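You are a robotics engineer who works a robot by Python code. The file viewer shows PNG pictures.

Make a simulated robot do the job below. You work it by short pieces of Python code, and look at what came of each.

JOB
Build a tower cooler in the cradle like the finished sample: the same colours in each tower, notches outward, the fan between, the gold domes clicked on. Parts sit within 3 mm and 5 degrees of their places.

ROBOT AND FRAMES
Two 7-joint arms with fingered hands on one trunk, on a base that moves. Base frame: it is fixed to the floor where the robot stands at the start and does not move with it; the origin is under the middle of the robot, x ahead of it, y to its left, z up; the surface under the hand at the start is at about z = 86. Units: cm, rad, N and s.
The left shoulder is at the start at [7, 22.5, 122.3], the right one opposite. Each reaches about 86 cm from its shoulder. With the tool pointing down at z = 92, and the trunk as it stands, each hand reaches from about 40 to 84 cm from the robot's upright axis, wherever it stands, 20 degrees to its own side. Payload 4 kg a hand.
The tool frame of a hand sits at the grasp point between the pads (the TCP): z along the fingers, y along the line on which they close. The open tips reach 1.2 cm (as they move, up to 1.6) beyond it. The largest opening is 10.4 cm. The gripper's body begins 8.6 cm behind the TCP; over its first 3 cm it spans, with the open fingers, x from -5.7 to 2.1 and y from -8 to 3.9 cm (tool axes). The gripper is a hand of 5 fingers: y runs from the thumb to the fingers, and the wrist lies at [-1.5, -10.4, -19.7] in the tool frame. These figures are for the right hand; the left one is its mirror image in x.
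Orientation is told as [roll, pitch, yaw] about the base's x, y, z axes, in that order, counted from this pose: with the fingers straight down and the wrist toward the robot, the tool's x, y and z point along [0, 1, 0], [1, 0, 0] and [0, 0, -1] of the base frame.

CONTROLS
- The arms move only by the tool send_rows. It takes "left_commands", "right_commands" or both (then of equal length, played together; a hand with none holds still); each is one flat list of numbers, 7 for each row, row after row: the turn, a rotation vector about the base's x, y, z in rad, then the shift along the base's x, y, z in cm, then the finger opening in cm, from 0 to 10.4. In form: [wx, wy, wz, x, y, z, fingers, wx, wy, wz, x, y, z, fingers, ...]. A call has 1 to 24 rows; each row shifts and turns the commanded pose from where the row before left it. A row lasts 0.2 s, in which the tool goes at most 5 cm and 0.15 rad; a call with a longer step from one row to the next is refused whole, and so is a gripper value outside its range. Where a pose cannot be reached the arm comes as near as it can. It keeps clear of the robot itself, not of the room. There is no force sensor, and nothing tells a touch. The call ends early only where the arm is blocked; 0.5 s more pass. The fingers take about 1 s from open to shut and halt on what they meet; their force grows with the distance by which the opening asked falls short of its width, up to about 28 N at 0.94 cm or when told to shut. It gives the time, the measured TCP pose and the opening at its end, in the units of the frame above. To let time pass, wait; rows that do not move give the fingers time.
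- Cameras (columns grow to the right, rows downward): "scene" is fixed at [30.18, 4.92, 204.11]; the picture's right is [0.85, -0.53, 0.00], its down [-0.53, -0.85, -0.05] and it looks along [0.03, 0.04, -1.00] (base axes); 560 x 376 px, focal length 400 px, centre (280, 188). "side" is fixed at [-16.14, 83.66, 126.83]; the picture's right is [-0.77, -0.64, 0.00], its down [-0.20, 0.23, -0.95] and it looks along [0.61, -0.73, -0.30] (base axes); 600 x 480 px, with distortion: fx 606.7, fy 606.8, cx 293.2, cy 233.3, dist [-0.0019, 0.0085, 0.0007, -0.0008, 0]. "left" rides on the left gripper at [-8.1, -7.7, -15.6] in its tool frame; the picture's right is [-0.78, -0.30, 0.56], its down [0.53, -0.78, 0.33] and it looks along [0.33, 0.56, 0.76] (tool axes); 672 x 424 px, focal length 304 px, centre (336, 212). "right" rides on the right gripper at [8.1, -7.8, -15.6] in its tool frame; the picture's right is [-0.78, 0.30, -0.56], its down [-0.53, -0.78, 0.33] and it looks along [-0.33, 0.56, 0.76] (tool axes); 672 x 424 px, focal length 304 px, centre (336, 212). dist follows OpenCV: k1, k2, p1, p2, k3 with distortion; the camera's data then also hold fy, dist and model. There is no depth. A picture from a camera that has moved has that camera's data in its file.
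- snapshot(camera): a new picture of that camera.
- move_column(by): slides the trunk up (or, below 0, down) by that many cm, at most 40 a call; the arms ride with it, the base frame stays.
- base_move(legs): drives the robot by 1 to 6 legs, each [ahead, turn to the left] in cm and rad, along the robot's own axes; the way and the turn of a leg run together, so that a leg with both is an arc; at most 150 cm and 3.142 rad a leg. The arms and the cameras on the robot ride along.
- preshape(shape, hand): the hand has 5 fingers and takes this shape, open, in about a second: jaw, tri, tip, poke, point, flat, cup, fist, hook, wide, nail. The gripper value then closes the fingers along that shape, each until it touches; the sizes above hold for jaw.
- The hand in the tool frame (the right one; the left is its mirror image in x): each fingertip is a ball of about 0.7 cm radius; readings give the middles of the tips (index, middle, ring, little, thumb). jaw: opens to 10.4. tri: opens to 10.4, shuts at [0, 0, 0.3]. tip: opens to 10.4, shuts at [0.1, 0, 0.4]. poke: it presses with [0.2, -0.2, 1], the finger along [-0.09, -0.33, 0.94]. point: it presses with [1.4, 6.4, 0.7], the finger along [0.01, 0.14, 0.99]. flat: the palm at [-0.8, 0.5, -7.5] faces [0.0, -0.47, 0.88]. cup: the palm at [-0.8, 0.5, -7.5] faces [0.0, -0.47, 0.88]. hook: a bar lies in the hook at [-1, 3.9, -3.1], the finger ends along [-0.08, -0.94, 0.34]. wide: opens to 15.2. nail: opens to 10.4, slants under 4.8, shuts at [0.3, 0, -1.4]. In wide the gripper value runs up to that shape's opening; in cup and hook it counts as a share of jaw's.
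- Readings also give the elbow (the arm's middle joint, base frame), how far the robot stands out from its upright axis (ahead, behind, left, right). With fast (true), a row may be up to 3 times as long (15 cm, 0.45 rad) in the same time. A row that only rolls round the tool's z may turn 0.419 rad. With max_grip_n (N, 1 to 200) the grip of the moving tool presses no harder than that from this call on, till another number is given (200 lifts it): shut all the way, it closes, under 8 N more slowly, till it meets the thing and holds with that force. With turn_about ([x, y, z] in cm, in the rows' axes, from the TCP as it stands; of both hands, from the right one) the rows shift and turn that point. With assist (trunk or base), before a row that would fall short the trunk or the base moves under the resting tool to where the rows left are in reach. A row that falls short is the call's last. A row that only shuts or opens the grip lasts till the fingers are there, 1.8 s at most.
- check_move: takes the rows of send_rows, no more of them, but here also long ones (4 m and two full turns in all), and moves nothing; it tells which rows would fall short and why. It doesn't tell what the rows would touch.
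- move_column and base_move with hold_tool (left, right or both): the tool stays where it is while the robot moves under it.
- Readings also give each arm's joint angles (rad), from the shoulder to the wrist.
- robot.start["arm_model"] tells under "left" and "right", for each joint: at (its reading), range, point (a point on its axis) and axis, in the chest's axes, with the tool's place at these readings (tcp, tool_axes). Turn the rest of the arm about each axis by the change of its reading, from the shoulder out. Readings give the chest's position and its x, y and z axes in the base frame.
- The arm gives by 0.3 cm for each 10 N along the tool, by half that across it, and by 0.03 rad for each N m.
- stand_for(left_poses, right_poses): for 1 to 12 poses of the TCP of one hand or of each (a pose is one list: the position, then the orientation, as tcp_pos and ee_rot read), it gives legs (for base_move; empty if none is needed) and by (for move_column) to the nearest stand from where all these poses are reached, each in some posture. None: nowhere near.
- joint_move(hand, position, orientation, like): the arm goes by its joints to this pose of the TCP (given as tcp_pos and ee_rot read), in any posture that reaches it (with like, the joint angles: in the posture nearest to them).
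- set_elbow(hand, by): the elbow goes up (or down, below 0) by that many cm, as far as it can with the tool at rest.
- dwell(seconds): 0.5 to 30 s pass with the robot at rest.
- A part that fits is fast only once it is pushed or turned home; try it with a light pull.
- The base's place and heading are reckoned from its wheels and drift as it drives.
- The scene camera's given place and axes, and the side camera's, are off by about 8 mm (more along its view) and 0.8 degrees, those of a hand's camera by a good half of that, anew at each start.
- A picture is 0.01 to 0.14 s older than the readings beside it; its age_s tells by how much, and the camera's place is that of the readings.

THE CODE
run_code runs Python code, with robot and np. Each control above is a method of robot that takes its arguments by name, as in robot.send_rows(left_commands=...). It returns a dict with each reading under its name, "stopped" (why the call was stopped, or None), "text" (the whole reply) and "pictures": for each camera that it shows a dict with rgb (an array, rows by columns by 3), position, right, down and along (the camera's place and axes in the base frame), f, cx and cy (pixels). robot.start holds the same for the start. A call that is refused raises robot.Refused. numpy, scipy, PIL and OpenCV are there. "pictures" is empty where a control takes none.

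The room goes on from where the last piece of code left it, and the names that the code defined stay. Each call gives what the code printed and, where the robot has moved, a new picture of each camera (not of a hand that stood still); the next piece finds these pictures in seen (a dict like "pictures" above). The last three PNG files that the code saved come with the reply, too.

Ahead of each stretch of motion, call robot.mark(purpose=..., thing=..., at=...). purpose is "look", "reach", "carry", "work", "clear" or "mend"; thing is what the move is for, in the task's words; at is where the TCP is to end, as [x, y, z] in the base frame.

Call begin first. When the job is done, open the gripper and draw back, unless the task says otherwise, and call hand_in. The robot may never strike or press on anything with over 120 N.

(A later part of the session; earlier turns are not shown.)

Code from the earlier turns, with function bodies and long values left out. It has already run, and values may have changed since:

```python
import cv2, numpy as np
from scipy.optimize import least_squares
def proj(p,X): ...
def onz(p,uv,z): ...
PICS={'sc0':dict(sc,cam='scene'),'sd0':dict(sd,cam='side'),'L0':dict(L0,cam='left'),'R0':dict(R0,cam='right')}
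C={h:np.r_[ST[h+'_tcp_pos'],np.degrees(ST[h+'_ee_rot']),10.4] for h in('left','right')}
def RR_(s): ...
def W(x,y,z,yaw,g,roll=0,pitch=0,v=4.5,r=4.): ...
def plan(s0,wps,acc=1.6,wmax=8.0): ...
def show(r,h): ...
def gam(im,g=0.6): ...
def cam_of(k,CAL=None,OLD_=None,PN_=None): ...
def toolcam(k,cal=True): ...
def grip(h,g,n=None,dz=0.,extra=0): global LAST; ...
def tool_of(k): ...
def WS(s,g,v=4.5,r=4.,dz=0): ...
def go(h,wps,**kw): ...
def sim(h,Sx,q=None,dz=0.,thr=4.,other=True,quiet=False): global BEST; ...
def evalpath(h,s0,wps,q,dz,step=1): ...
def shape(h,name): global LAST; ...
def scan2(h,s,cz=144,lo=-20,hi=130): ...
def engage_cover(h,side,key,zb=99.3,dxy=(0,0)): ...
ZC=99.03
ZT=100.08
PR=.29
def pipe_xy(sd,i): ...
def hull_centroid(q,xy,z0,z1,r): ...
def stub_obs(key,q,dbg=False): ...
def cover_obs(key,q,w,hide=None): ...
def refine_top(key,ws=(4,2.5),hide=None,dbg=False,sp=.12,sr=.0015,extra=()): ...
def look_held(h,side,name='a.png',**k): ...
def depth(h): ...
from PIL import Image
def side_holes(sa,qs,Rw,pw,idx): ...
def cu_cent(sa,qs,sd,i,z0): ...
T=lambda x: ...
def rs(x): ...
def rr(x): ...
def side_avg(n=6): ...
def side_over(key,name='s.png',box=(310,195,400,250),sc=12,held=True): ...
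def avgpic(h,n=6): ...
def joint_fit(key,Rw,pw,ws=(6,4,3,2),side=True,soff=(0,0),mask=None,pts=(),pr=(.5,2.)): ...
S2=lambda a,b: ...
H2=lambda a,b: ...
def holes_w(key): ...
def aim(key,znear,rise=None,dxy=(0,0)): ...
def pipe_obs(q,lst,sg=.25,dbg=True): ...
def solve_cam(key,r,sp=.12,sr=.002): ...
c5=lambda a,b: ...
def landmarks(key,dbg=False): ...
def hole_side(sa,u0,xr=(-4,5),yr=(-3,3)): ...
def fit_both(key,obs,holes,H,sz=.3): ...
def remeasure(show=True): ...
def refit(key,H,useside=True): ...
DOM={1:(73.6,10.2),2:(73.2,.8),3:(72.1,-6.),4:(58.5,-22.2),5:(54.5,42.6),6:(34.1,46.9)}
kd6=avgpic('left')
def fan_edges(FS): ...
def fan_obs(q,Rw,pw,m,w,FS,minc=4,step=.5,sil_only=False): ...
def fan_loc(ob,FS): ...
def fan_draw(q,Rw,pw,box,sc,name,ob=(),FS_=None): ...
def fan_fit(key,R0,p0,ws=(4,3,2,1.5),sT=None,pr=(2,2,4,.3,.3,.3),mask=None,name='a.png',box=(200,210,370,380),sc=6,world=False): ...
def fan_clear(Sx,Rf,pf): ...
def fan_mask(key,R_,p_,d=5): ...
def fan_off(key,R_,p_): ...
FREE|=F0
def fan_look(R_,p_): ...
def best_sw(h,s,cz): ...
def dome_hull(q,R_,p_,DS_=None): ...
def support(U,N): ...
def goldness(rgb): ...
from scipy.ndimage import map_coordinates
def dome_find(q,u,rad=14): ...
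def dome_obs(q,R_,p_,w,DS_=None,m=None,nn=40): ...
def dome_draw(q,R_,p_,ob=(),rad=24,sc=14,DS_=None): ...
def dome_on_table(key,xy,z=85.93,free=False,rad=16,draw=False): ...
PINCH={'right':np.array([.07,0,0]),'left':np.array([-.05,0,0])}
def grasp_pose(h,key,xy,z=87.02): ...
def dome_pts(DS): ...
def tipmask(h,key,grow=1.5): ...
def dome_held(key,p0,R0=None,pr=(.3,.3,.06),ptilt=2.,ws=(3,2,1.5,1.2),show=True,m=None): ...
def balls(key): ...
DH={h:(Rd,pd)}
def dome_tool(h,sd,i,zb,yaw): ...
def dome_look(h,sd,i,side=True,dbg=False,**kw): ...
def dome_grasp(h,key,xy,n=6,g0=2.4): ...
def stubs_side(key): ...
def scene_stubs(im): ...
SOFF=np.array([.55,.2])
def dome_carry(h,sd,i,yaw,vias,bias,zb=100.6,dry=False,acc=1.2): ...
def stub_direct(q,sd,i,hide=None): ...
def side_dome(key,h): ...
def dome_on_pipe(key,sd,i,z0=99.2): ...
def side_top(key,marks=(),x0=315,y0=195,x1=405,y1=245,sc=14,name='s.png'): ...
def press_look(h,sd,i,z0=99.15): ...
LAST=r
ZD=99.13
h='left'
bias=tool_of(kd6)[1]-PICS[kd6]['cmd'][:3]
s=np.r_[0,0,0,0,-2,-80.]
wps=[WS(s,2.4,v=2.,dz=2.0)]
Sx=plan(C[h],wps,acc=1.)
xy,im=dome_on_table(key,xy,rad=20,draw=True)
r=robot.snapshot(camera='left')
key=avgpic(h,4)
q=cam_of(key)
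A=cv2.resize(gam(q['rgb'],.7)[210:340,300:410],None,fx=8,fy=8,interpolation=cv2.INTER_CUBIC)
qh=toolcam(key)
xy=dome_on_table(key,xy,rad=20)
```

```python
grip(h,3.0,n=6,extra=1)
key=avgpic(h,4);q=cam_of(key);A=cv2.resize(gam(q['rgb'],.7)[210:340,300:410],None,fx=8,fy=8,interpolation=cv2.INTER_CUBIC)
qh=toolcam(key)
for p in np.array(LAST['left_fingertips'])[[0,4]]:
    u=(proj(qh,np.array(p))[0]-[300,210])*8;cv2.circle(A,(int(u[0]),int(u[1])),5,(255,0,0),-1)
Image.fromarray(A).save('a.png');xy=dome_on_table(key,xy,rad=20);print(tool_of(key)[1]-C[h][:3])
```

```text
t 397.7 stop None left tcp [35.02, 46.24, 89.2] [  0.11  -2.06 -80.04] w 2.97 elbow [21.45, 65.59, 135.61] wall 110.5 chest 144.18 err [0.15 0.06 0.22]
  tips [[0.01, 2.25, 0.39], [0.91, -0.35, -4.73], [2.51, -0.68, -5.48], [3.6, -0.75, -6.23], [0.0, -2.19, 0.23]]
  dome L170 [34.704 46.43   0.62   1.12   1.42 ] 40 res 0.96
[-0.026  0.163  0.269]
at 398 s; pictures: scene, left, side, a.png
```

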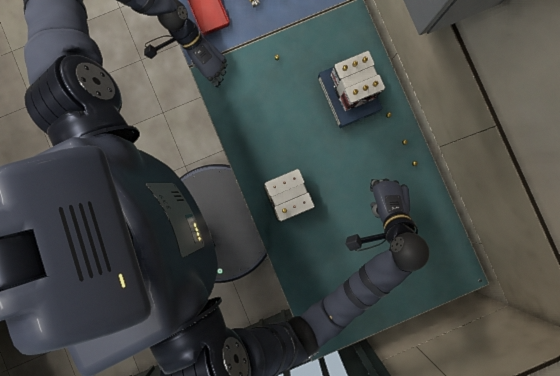

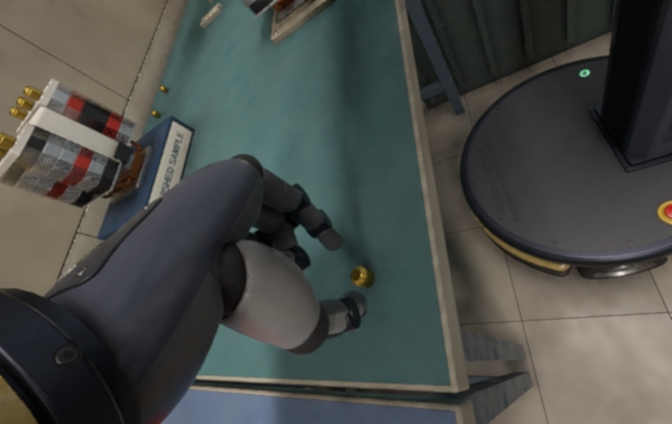

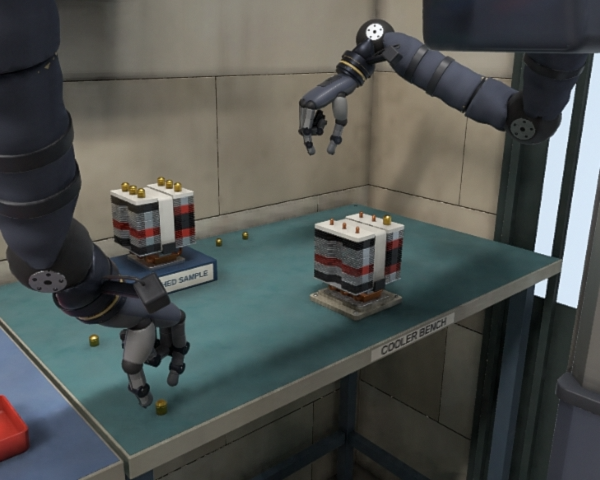

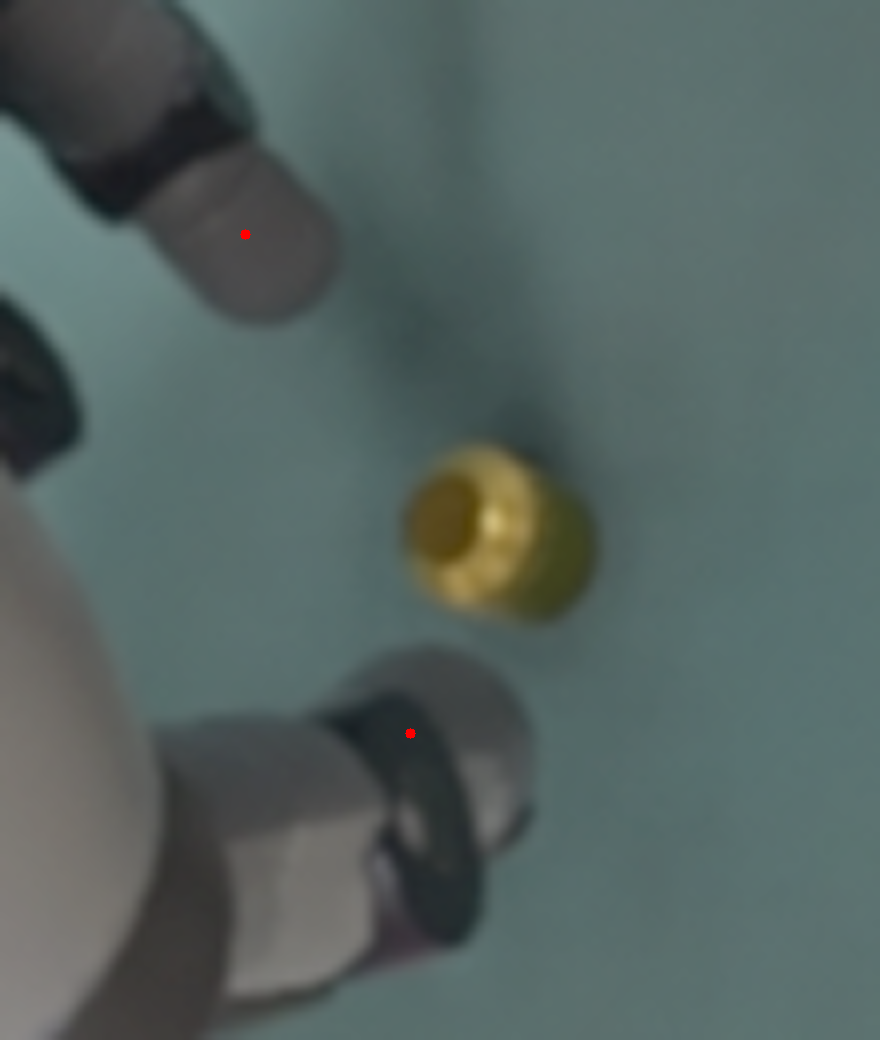

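```python
k2=dome_grasp(h,key,xy,n=6,g0=3.0)
sidecrop_=cv2.resize(gam(PICS['s'+k2]['rgb'],.7)[380:430,135:190],None,fx=14,fy=14,interpolation=cv2.INTER_CUBIC);Image.fromarray(sidecrop_).save('s.png')
```

```text
t 399.9 stop None left tcp [34.97, 46.38, 87.31] [  0.11  -2.06 -80.04] w 1.33 elbow [20.78, 64.94, 133.31] wall 109.7 chest 143.98 err [0.2  0.02 0.27]
  tips [[-0.05, 1.11, 0.28], [0.0, -1.35, 0.09]]
  dome held: n 30 res 0.17 bottom [-0.13  -0.018  1.393] up [-0.035  0.001 -0.999]
  tcp [34.957 46.369 87.322] lean in world [-2.5  1.6]
at 400 s; pictures: scene, left, side, a.png, s.png
```

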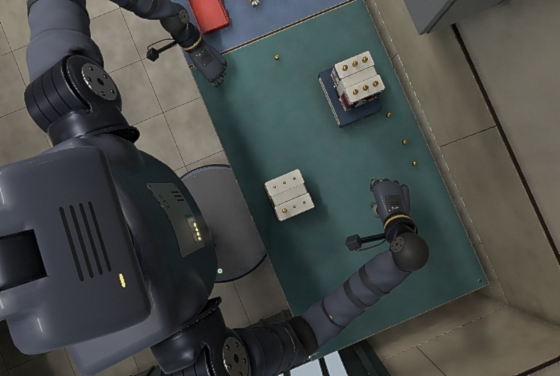

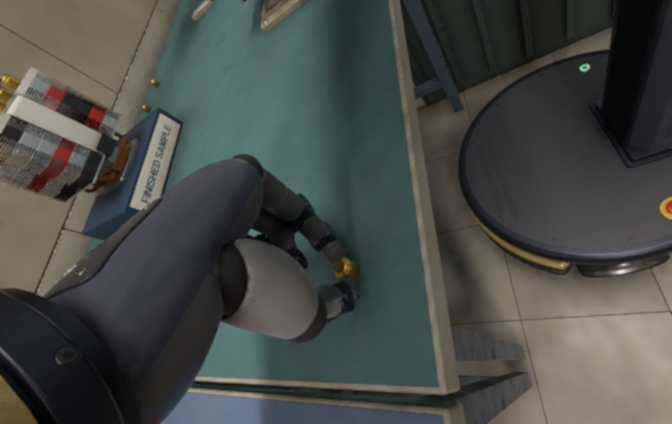

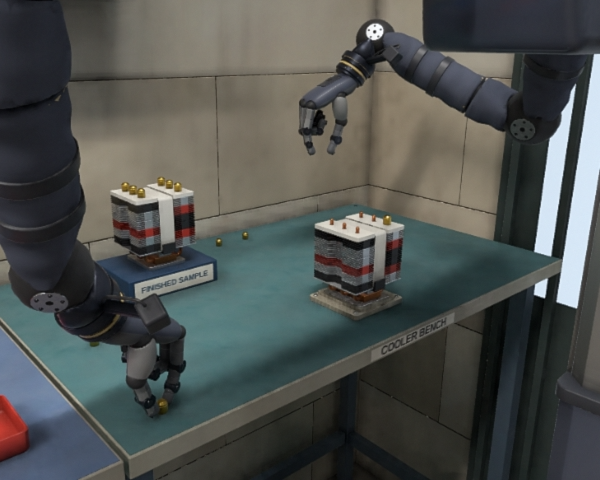

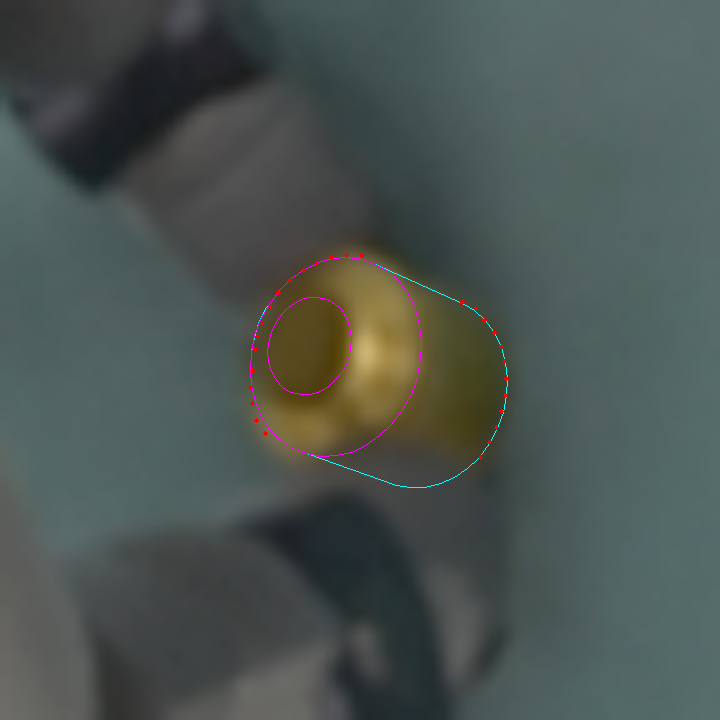

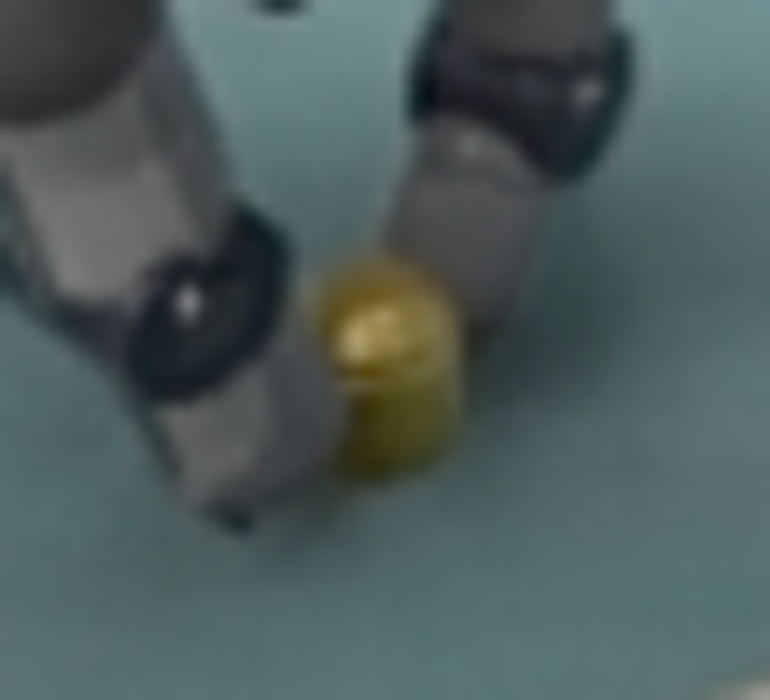

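```python
r=robot.dwell(seconds=.5);LAST=r;show(r,h);print(np.array(r['left_fingertips'])[[0,4]])
k2=avgpic(h,3);Rd,pd,im=dome_held(k2,DH[h][1],R0=DH[h][0],pr=(.3,.3,.03),ptilt=4);DH[h]=(Rd,pd);Image.fromarray(im).save('a.png');print(np.degrees((tool_of(k2)[0]@Rd)[:2,2]))
print([(k,(tool_of(k)[1]-PICS[k]['cmd'][:3]).round(2),PICS[k]['cmd'].round(0)) for k in PICS if k[0]=='L' and 'cmd' in PICS[k] and abs(PICS[k]['cmd'][1]-9)<5][-8:])
dome_carry(h,1,1,-90,[(34,40,100,-82),(33.5,18,104,-88)],np.array([0,0,0.]),dry=True)
```

```text
t 400.4 stop None left tcp [34.96, 46.38, 87.3] [  0.    -2.06 -80.04] w 1.33 elbow [20.78, 64.94, 133.31] wall 109.7 chest 143.98 err [0.19 0.02 0.26]
[[-0.05  1.11  0.28]
 [ 0.   -1.35  0.09]]
  dome held: n 32 res 0.29 bottom [-0.144 -0.022  1.391] up [-0.029  0.006 -1.   ]
[-2.068  1.383]
[('L95', array([-0.04,  0.16,  0.19]), array([  33.,    9.,  100.,    5.,    0., -100.,    3.])), ('L96', array([0.02, 0.2 , 0.2 ]), array([  33.,    9.,  100.,    5.,    0., -100.,    3.])), ('L103', array([0.13, 0.11, 0.23]), array([ 36.,   8., 102.,   1.,  -0.,  -9.,   8.])), ('L112', array([-0.04,  0.34,  0.28]), array([ 33.,   9., 101.,   5.,  -1., -99.,   3.])), ('L113', array([-0.05,  0.32,  0.32]), array([ 33.,   9., 101.,   5.,  -1., -99.,   3.])), ('L115', array([-0.06,  0.34,  0.26]), array([ 33.,   9., 100.,   5.,  -1., -98.,   3.])), ('L116', array([-0.05,  0.38,  0.28]), array([ 33.,   9., 100.,   5.,  -1., -98.,   3.])), ('L117', array([0.1 , 0.28, 0.33]), array([ 33.,   9.,  99.,   5.,  -1., -98.,   5.]))]
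  sim left 16 rows ikerr 0.001 sw 65 elbow [ 33.  51. 123.] q2 0.66 near limits {} {'table/hand': (0.2, 1), 'cooler/hand': (0.7, 16), 'plates/hand': (1.8, 16)}
   {'wall': 48.86, 'torso': 7.73, 'j4': 0.21, 'j6': 1.12, 'j2': 0.66, 'obs': 13.65, 'err': 0.0, 'jo': 0.29}
[[ 34.8  46.4  87.  -80. ]
 [ 34.8  46.4  87.7 -80. ]
 [ 34.8  46.2  89.5 -80.1]
 [ 34.6  44.9  92.  -80.5]
 [ 34.4  42.9  95.2 -81.1]
 [ 34.1  40.9  98.2 -81.7]
 [ 34.   38.1 100.1 -82.5]
 [ 33.9  34.8 101.  -83.4]
 [ 33.8  30.8 101.7 -84.5]
 [ 33.7  26.8 102.4 -85.6]
 [ 33.6  22.8 103.1 -86.7]
 [ 33.5  19.4 103.7 -87.6]
 [ 33.5  16.  103.9 -88.5]
 [ 33.5  12.7 103.9 -89.4]
 [ 33.5  10.5 103.5 -89.9]
 [ 33.5   9.6 102.5 -90. ]
 [ 33.5   9.3 102.  -90. ]]
at 400 s; pictures: scene, side, a.png
```

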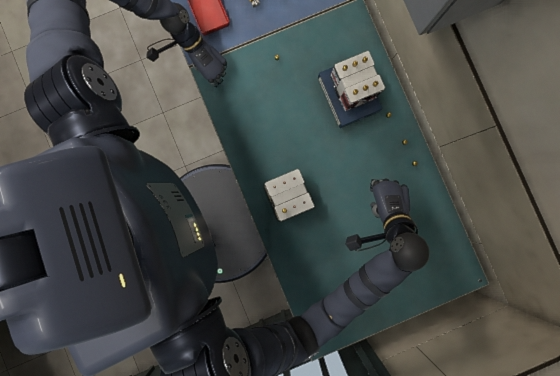

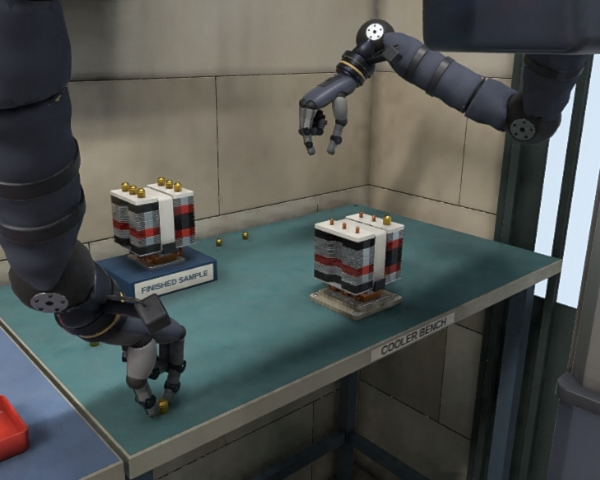

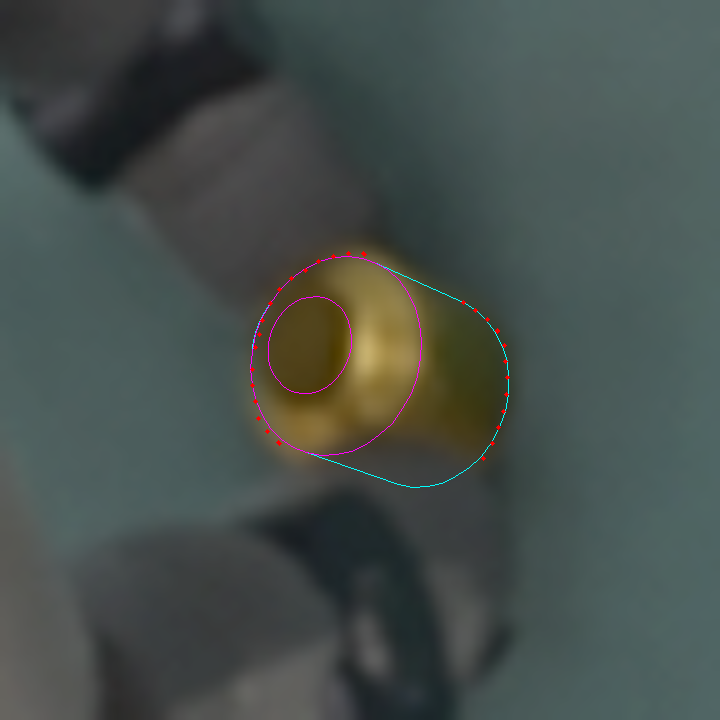

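```python
robot.mark(purpose='carry',thing='gold dome',at=[33.4,9.2,100.6])
go(h,[WS(C[h],.5,v=1.,dz=1.5)],acc=.8);print(np.array(LAST['left_fingertips'])[[0,4]])
avgpic(h,1);k2=avgpic(h,3);Rd,pd,im=dome_held(k2,DH[h][1],R0=DH[h][0],pr=(.3,.3,.06),ptilt=4);Image.fromarray(im).save('a.png');print(np.degrees((tool_of(k2)[0]@Rd)[:2,2]))
Image.fromarray(cv2.resize(gam(PICS['s'+k2]['rgb'],.7)[370:420,135:190],None,fx=14,fy=14,interpolation=cv2.INTER_CUBIC)).save('s.png')
```

```text
t 401.3 stop None left tcp [34.89, 46.37, 88.8] [  0.06  -2.06 -79.87] w 1.25 elbow [20.57, 65.46, 134.62] wall 110.2 chest 143.98 err [0.12 0.01 0.26]
[[-0.21  1.04  0.41]
 [-0.07 -1.14  0.23]]
  dome held: n 27 res 0.27 bottom [-0.232 -0.003  1.385] up [-0.011  0.047 -0.999]
[-0.55  -0.831]
at 401 s; pictures: scene, left, side, a.png, s.png
```

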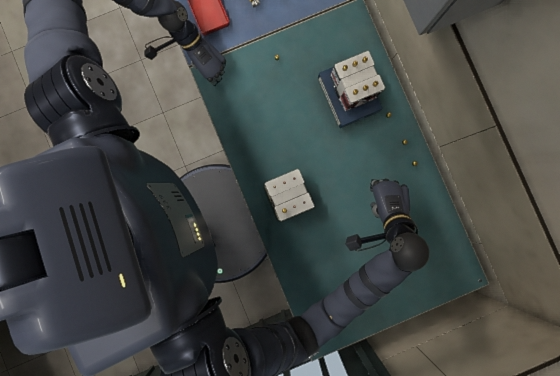

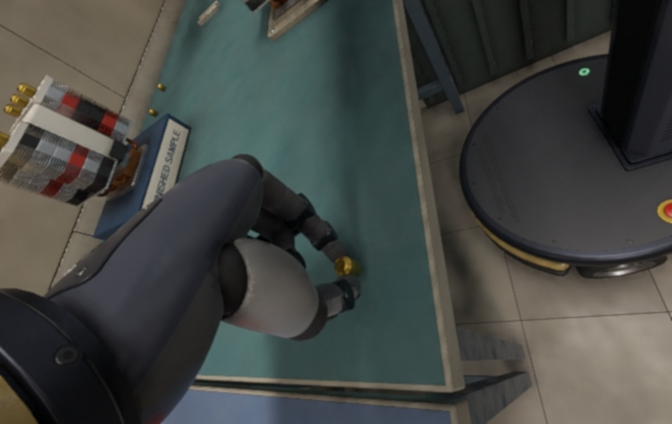

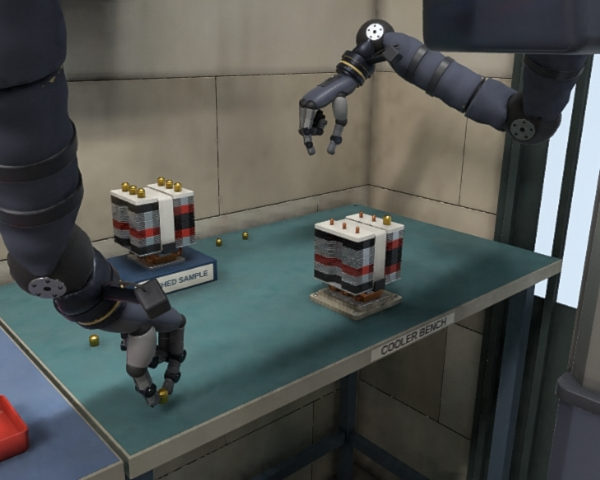

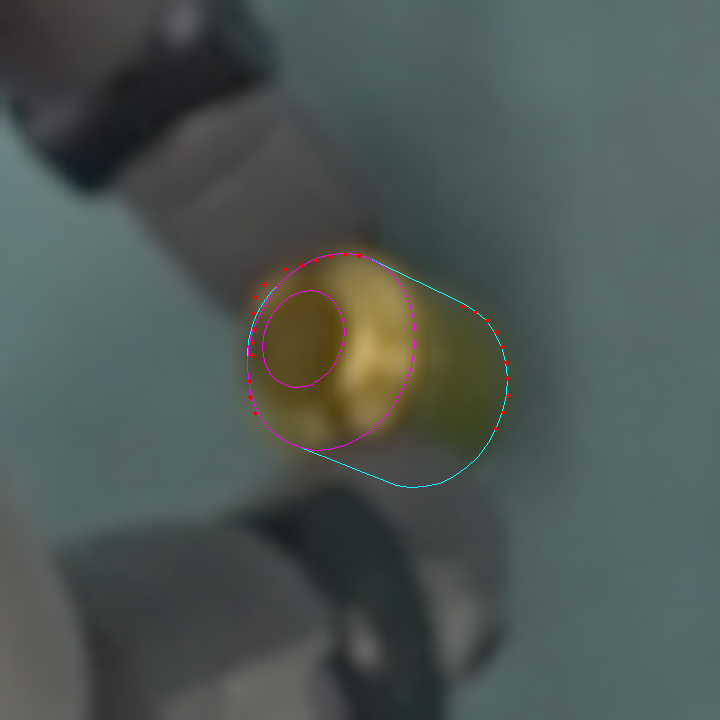

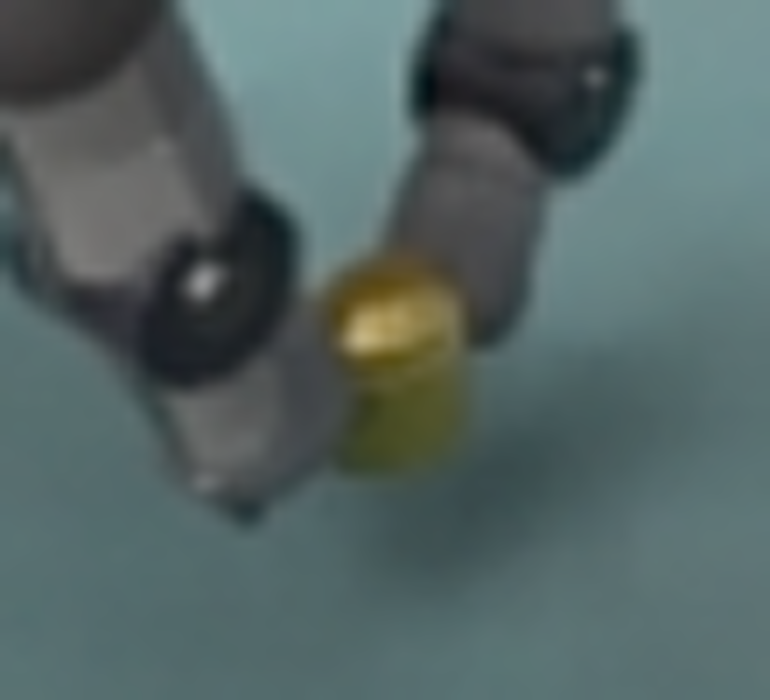

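```python
DH[h]=(Rd,pd)
dome_carry(h,1,1,-90,[(34,40,100,-82),(33.5,18,104,-88)],np.array([0,.2,.27]),zb=100.55)
avgpic(h,1);key,e,pw,Rw=dome_look(h,1,1,pr=(.2,.2,.06),ptilt=4)
```

```text
sim left 15 rows ikerr 0.001 sw 64 elbow [ 32.  51. 122.] q2 0.65 near limits {} {'table/hand': (1.8, 1), 'cooler/hand': (0.4, 15), 'plates/hand': (1.4, 15)}
   {'wall': 48.69, 'torso': 7.81, 'j4': 0.21, 'j6': 1.11, 'j2': 0.65, 'obs': 14.55, 'err': 0.0, 'jo': 0.31}
 t 404.8 stop None left tcp [33.65, 9.33, 101.97] [  0.46  -2.23 -90.07] w 0.94 elbow [31.03, 51.3, 121.63] wall 97.8 chest 143.98 err [0.11 0.25 0.31]
  tips [[-0.1, 1.03, 0.33], [-0.07, -1.1, 0.26]]
  dome held: n 28 res 0.34 bottom [-0.294 -0.074  1.382] up [-0.029  0.063 -0.998]
  top: stubs 0 edges 11 res [] 0.10 PN [0.02 0.   0.01] [ 0.01  0.06 -0.06] tool-cmd [0.25 0.26 0.38]
  dome need [-0.199 -0.119] bottom z 100.66 lean [-2.1 -1.3]
at 405 s; pictures: scene, left, side, a.png, s.png
```

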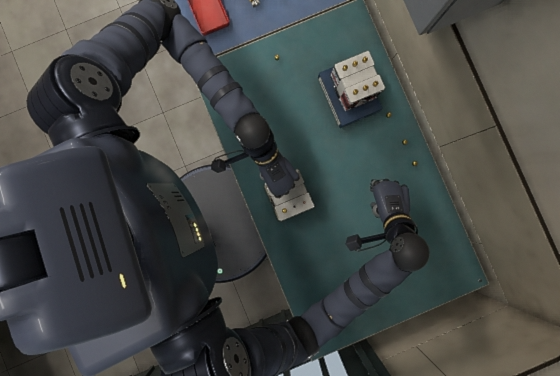

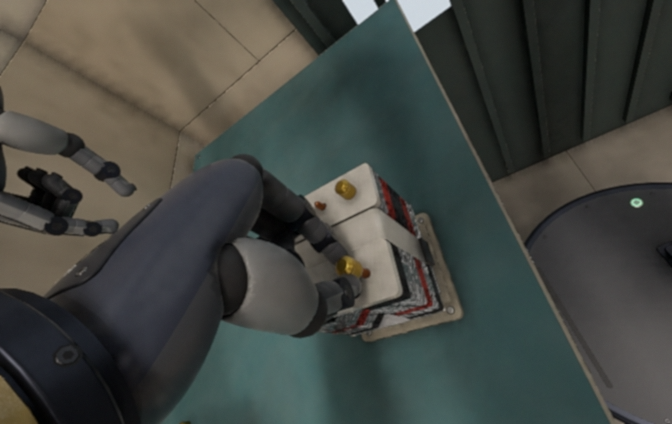

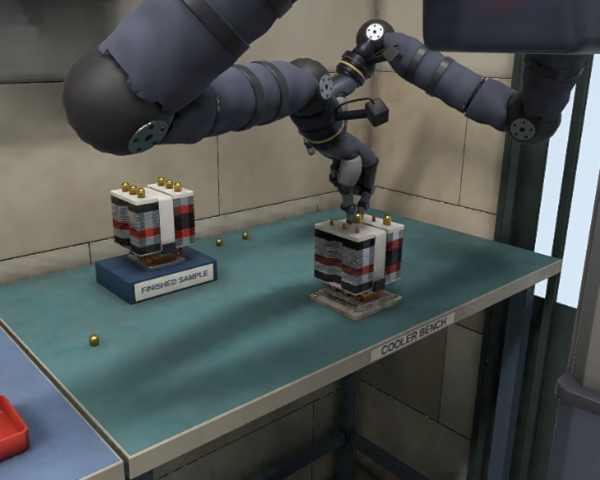

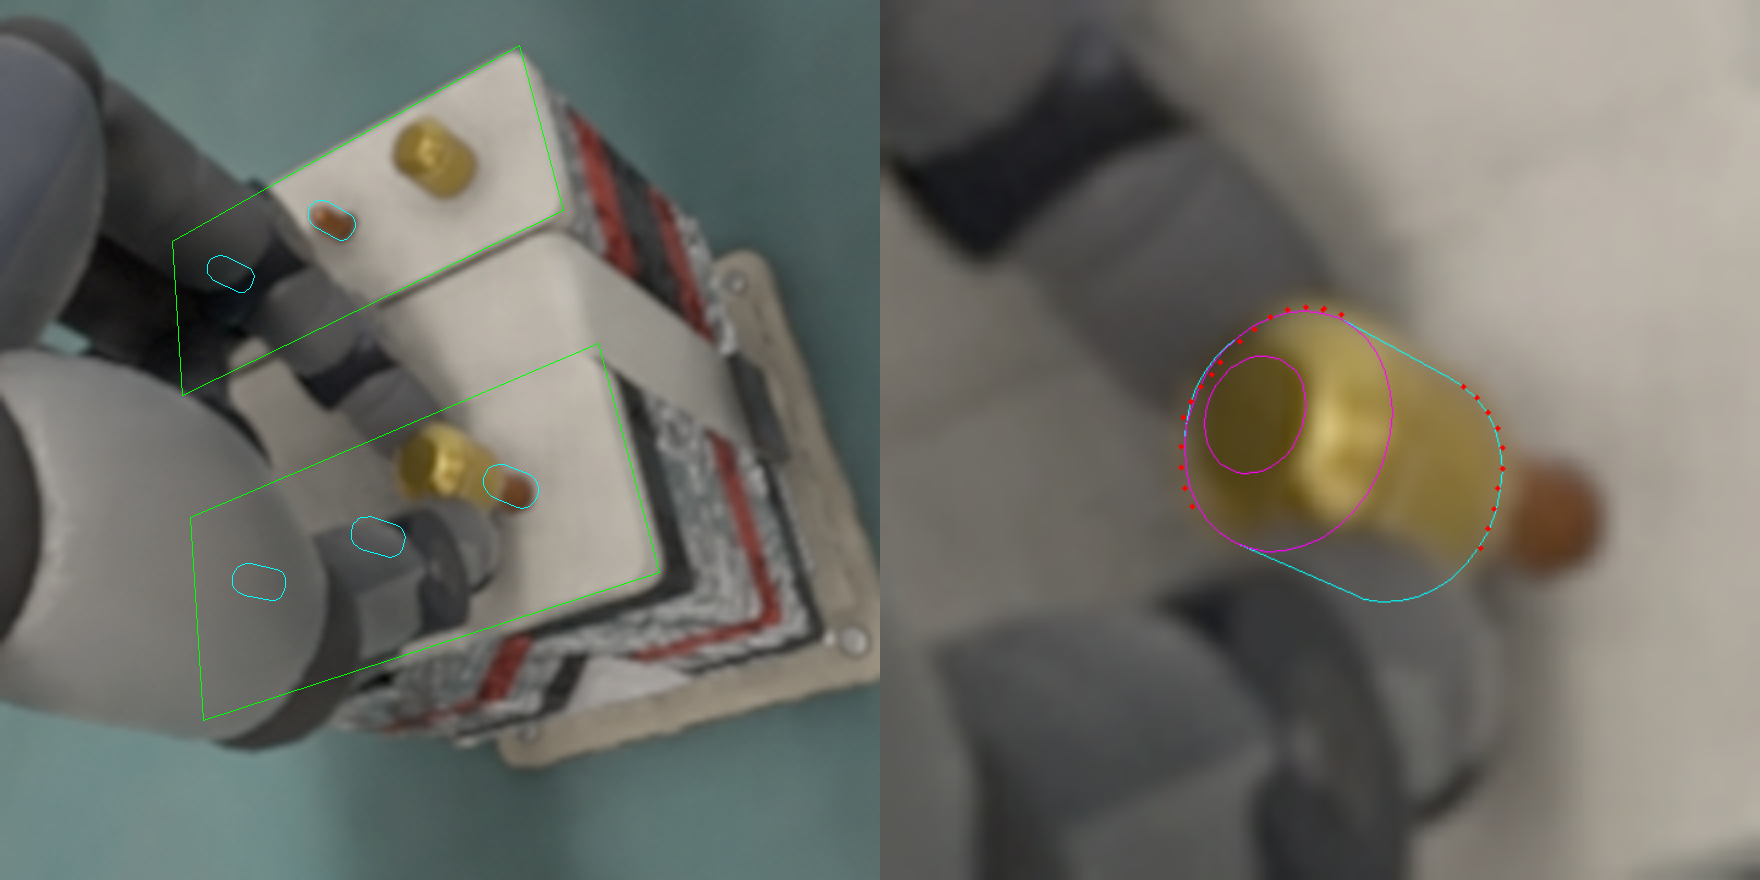

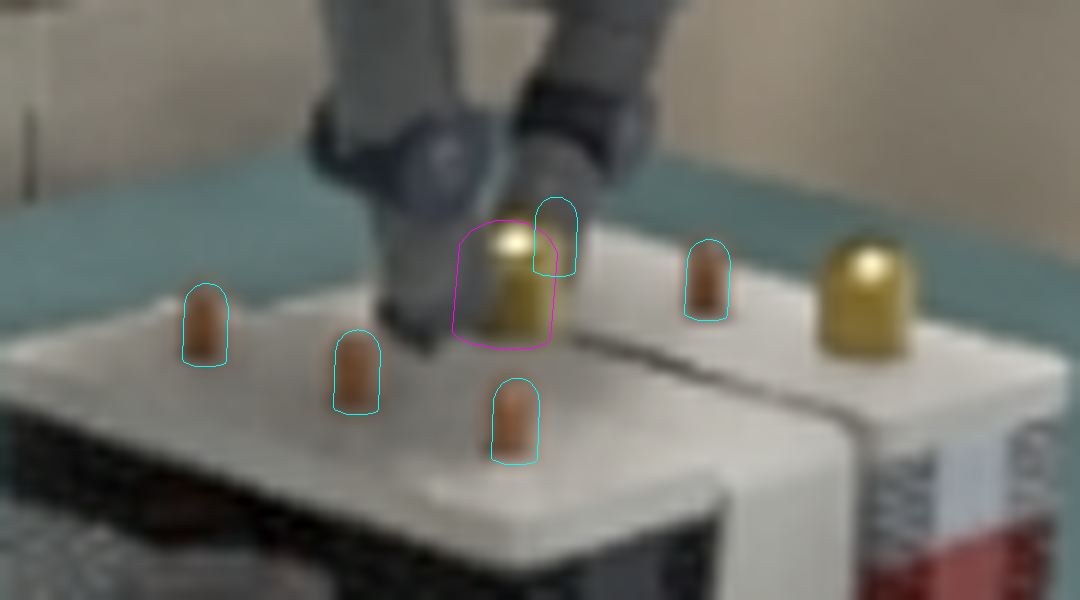

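```python
def stub_pts(xy):
    a=np.linspace(0,2*np.pi,24,endpoint=False);P_=[np.c_[xy[0]+PR*np.cos(a),xy[1]+PR*np.sin(a),np.full(24,ZC)]]
    for el in(0,.5,.9,1.25): P_.append(np.c_[xy[0]+PR*np.cos(el)*np.cos(a),xy[1]+PR*np.cos(el)*np.sin(a),np.full(24,ZT-PR+PR*np.sin(el))])
    return np.concatenate(P_)
def stub_edges(key,sd,i,w=2.5):
    # edges of the copper stub against the white cover: gives the pixel shift of the model
    q=cam_of(key);U0=proj(q,stub_pts(pipe_xy(sd,i)));im=q['rgb'].astype(float);G=im[...,1]+im[...,2];ang=np.linspace(0,2*np.pi,32,endpoint=False);N=np.c_[np.cos(ang),np.sin(ang)];x=np.zeros(3)
    for w_ in(w,1.5,1.2):
        U=U0+x[:2];P_=U[(U@N.T).argmax(0)];ts=np.arange(-w_-1.5,w_+1.51,.1);ob=[]
        for n_,u in zip(N,P_):
            xy=u+ts[:,None]*n_-.5;v=map_coordinates(G,[xy[:,1],xy[:,0]],order=3,prefilter=False);gr=v[14:]-v[:-14];j=np.argmax(gr)
            co=np.array([map_coordinates(im[...,c],[[(u+(ts[j+7]+2.5)*n_-.5)[1]],[(u+(ts[j+7]+2.5)*n_-.5)[0]]],order=1)[0] for c in range(3)])
            if gr[j]<20 or j in(0,len(gr)-1) or co[2]<70 or co[0]-co[2]>30: continue
            ob.append((n_,(u+ts[j+7]*n_)@n_,u+ts[j+7]*n_))
        if len(ob)<6: return None
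        Nn=np.array([o[0] for o in ob]);d=np.array([o[1] for o in ob]);x=least_squares(lambda x:np.r_[(support(U0+x[:2],Nn)+x[2]-d)/.3,x[2]/.4],x,loss='soft_l1').x
    c=np.r_[pipe_xy(sd,i),ZC+.3];dxy=onz(q,proj(q,c)[0]+x[:2],ZC+.3)[:2]-c[:2];print('  stub',(sd,i),'n',len(ob),'px',x.round(2),'world',dxy.round(3));return dxy,ob
for s_,i_ in[(1,1),(-1,0)]: o=stub_edges(key,s_,i_)
Rw1,pw1,im=dome_on_pipe(key,-1,1)
print(stubs_side(key).round(2),sorted(FREE))
qs=cam_of('s'+key);sa=PICS['s'+key]['rgb'].astype(float)
def hl(sa,u,r=3):
    y0,x0=int(u[1])-r,int(u[0])-r;p=sa[y0:y0+2*r+1,x0:x0+2*r+1];v=p[...,0]+p[...,1];w=np.clip(v-(v.max()*.6),0,None);yy,xx=np.mgrid[y0:y0+2*r+1,x0:x0+2*r+1];return np.array([(w*(xx+.5)).sum(),(w*(yy+.5)).sum()])/w.sum()
u1=proj(qs,np.r_[pipe_xy(-1,1),ZD+1.25])[0];u2=proj(qs,pw+Rw[:,2]*1.25)[0]
print(hl(sa,u1+SOFF)-u1,hl(sa,u2+SOFF)-u2)
```

```text
stub (1, 1) n 17 px [-1.23  0.97  0.1 ] world [0.11  0.016]
  stub (-1, 0) n 32 px [ 0.35  0.56 -0.23] world [-0.015  0.072]
  dome held: n 40 res 0.16 bottom [-1.42   6.945  3.305] up [-0.139 -0.234 -0.962]
  dome off pipe [ 0.177 -0.244] bottom z 99.00 lean [-8.4 15.6]
[[-1.4   2.52]
 [ 0.45  0.19]
 [ 0.43  0.03]
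 [ 0.26 -0.21]
 [ 0.35 -0.44]] [(-1, -1), (-1, 0), (1, -1), (1, 0), (1, 1)]
[0.73  0.435] [1.178 0.359]
at 405 s; pictures: none, as the robot has not moved
```

```python
s=C[h].copy();s[:2]+=[-.11,-.08]
s1=s.copy();s1[2]-=.35;s[2]-=.9
go(h,[WS(s1,.5,v=.4,r=.1),WS(s,.5,v=.35)],acc=.5);print(np.array(LAST['left_fingertips'])[[0,4]])
avgpic(h,1);key,e,pw,Rw=dome_look(h,1,1,pr=(.2,.2,.12),ptilt=4)
qs=cam_of('s'+key);sa=PICS['s'+key]['rgb'].astype(float);u2=proj(qs,np.r_[pipe_xy(1,1),pw[2]+1.25])[0];print(hl(sa,u2+SOFF)-u2)
```

```text
t 405.9 stop None left tcp [33.51, 9.17, 101.14] [  0.46  -2.23 -90.07] w 0.86 elbow [30.93, 51.27, 121.32] wall 97.8 chest 143.98 err [0.08 0.17 0.38]
[[-0.07  0.98  0.36]
 [ 0.01 -1.13  0.29]]
  dome held: n 29 res 0.17 bottom [-0.175 -0.115  1.356] up [-0.185  0.096 -0.978]
  top: stubs 0 edges 10 res [] 0.10 PN [0.01 0.   0.01] [ 0.01  0.05 -0.04] tool-cmd [0.03 0.18 0.36]
  dome need [ 0.009 -0.004] bottom z 99.77 lean [-11.   -3.2]
[2.023 0.603]
at 406 s; pictures: scene, left, side, a.png, s.png
```

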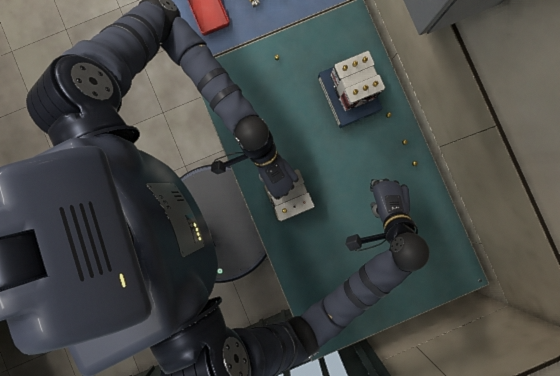

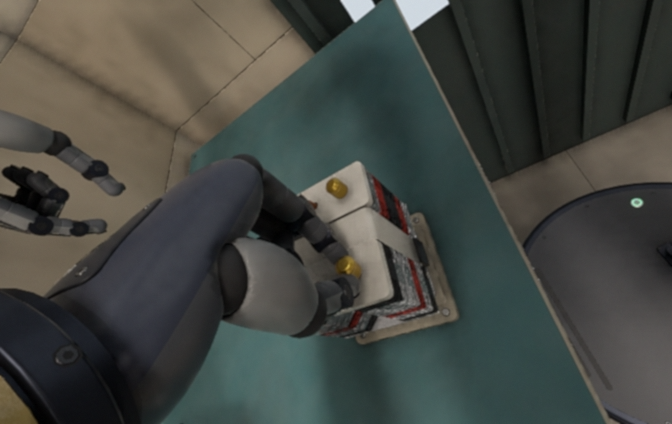

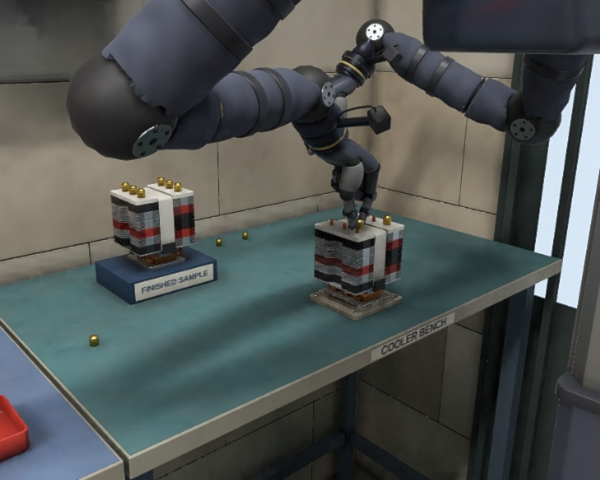

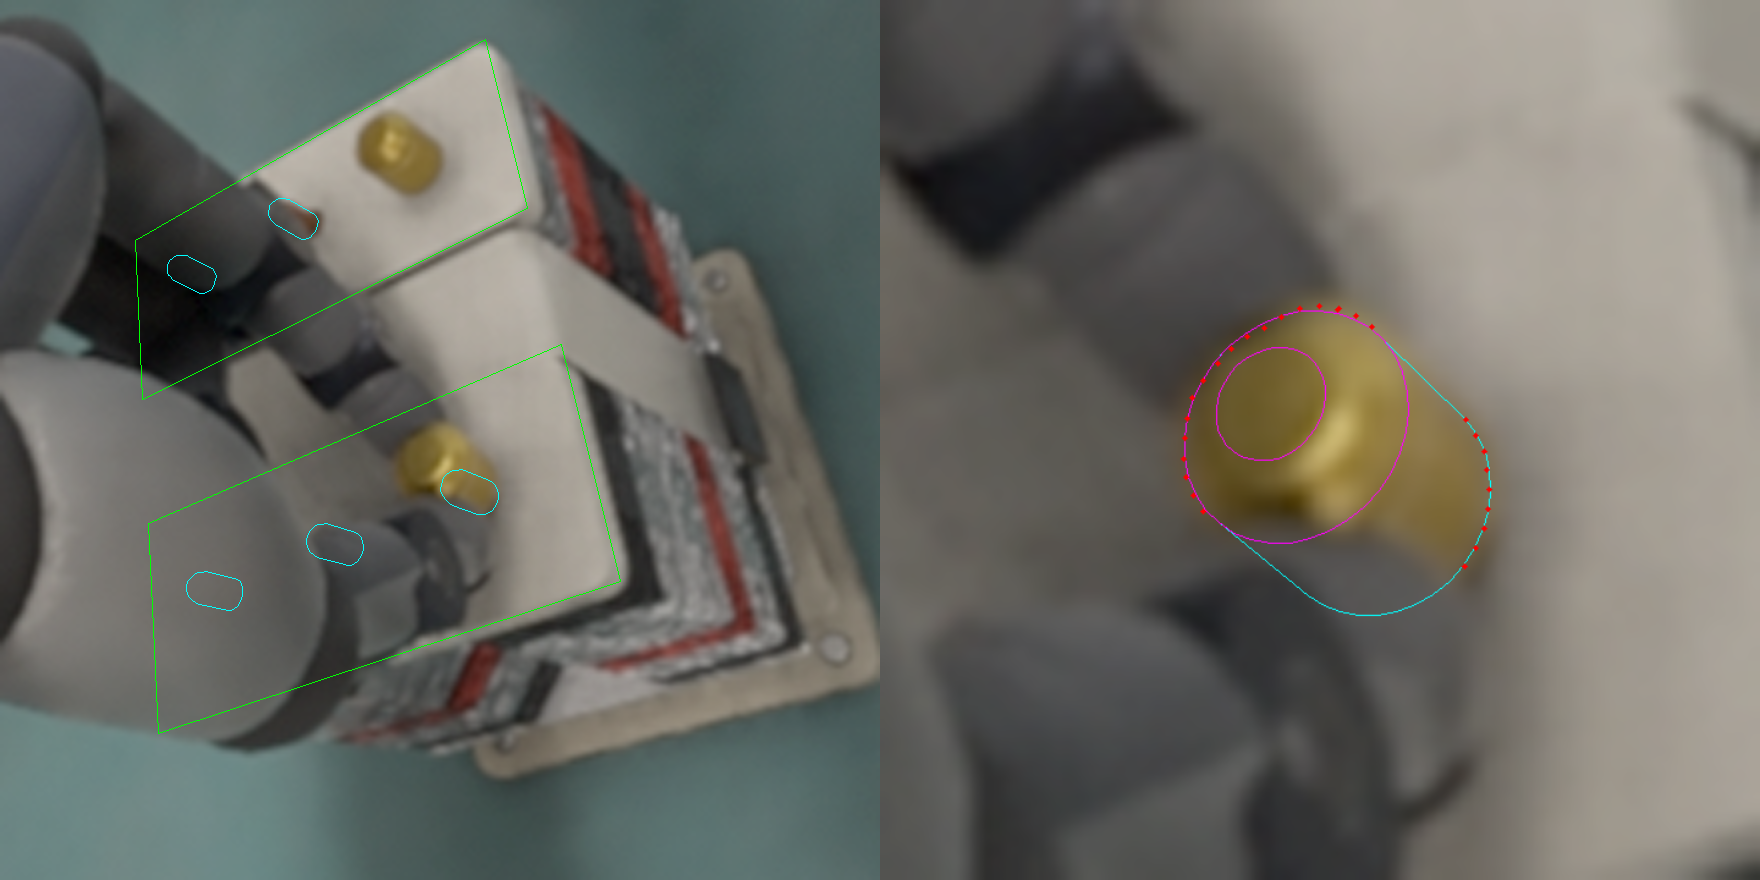

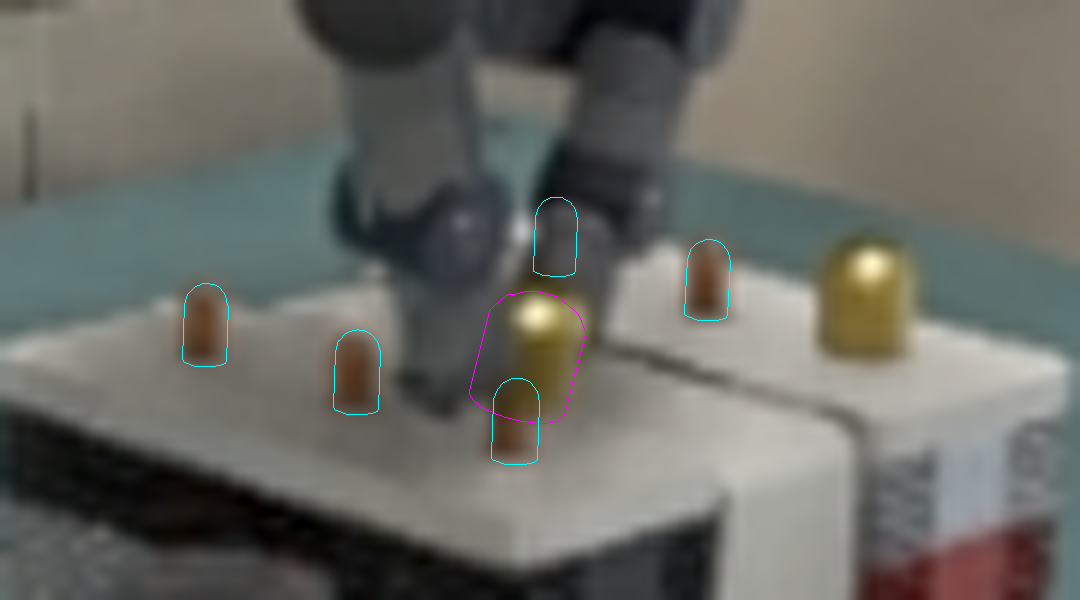

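```python
s=C[h].copy();s[:3]+=[.09,.03,-.1]
go(h,[WS(s,.5,v=.15)],acc=.3);print(np.array(LAST['left_fingertips'])[[0,4]])
avgpic(h,1);key,e,pw,Rw=dome_look(h,1,1,pr=(.2,.2,.12),ptilt=6)
qs=cam_of('s'+key);sa=PICS['s'+key]['rgb'].astype(float);u2=proj(qs,np.r_[pipe_xy(1,1),pw[2]+1.25])[0];print(hl(sa,u2+SOFF)-u2)
```

```text
t 406.5 stop None left tcp [33.56, 9.16, 100.84] [  0.46  -2.23 -90.07] w 1.01 elbow [31.1, 50.94, 121.4] wall 97.5 chest 143.98 err [0.04 0.13 0.18]
[[-0.15  1.07  0.47]
 [ 0.01 -1.13  0.29]]
  dome held: n 29 res 0.16 bottom [-0.155 -0.134  1.347] up [-0.213  0.108 -0.971]
  top: stubs 0 edges 11 res [] 0.05 PN [-0.01 -0.   -0.01] [-0.01 -0.07  0.03] tool-cmd [-0.04  0.1   0.18]
  dome need [-0.026  0.032] bottom z 99.49 lean [-12.5  -3.8]
[1.551 0.041]
at 407 s; pictures: scene, side, a.png, s.png
```

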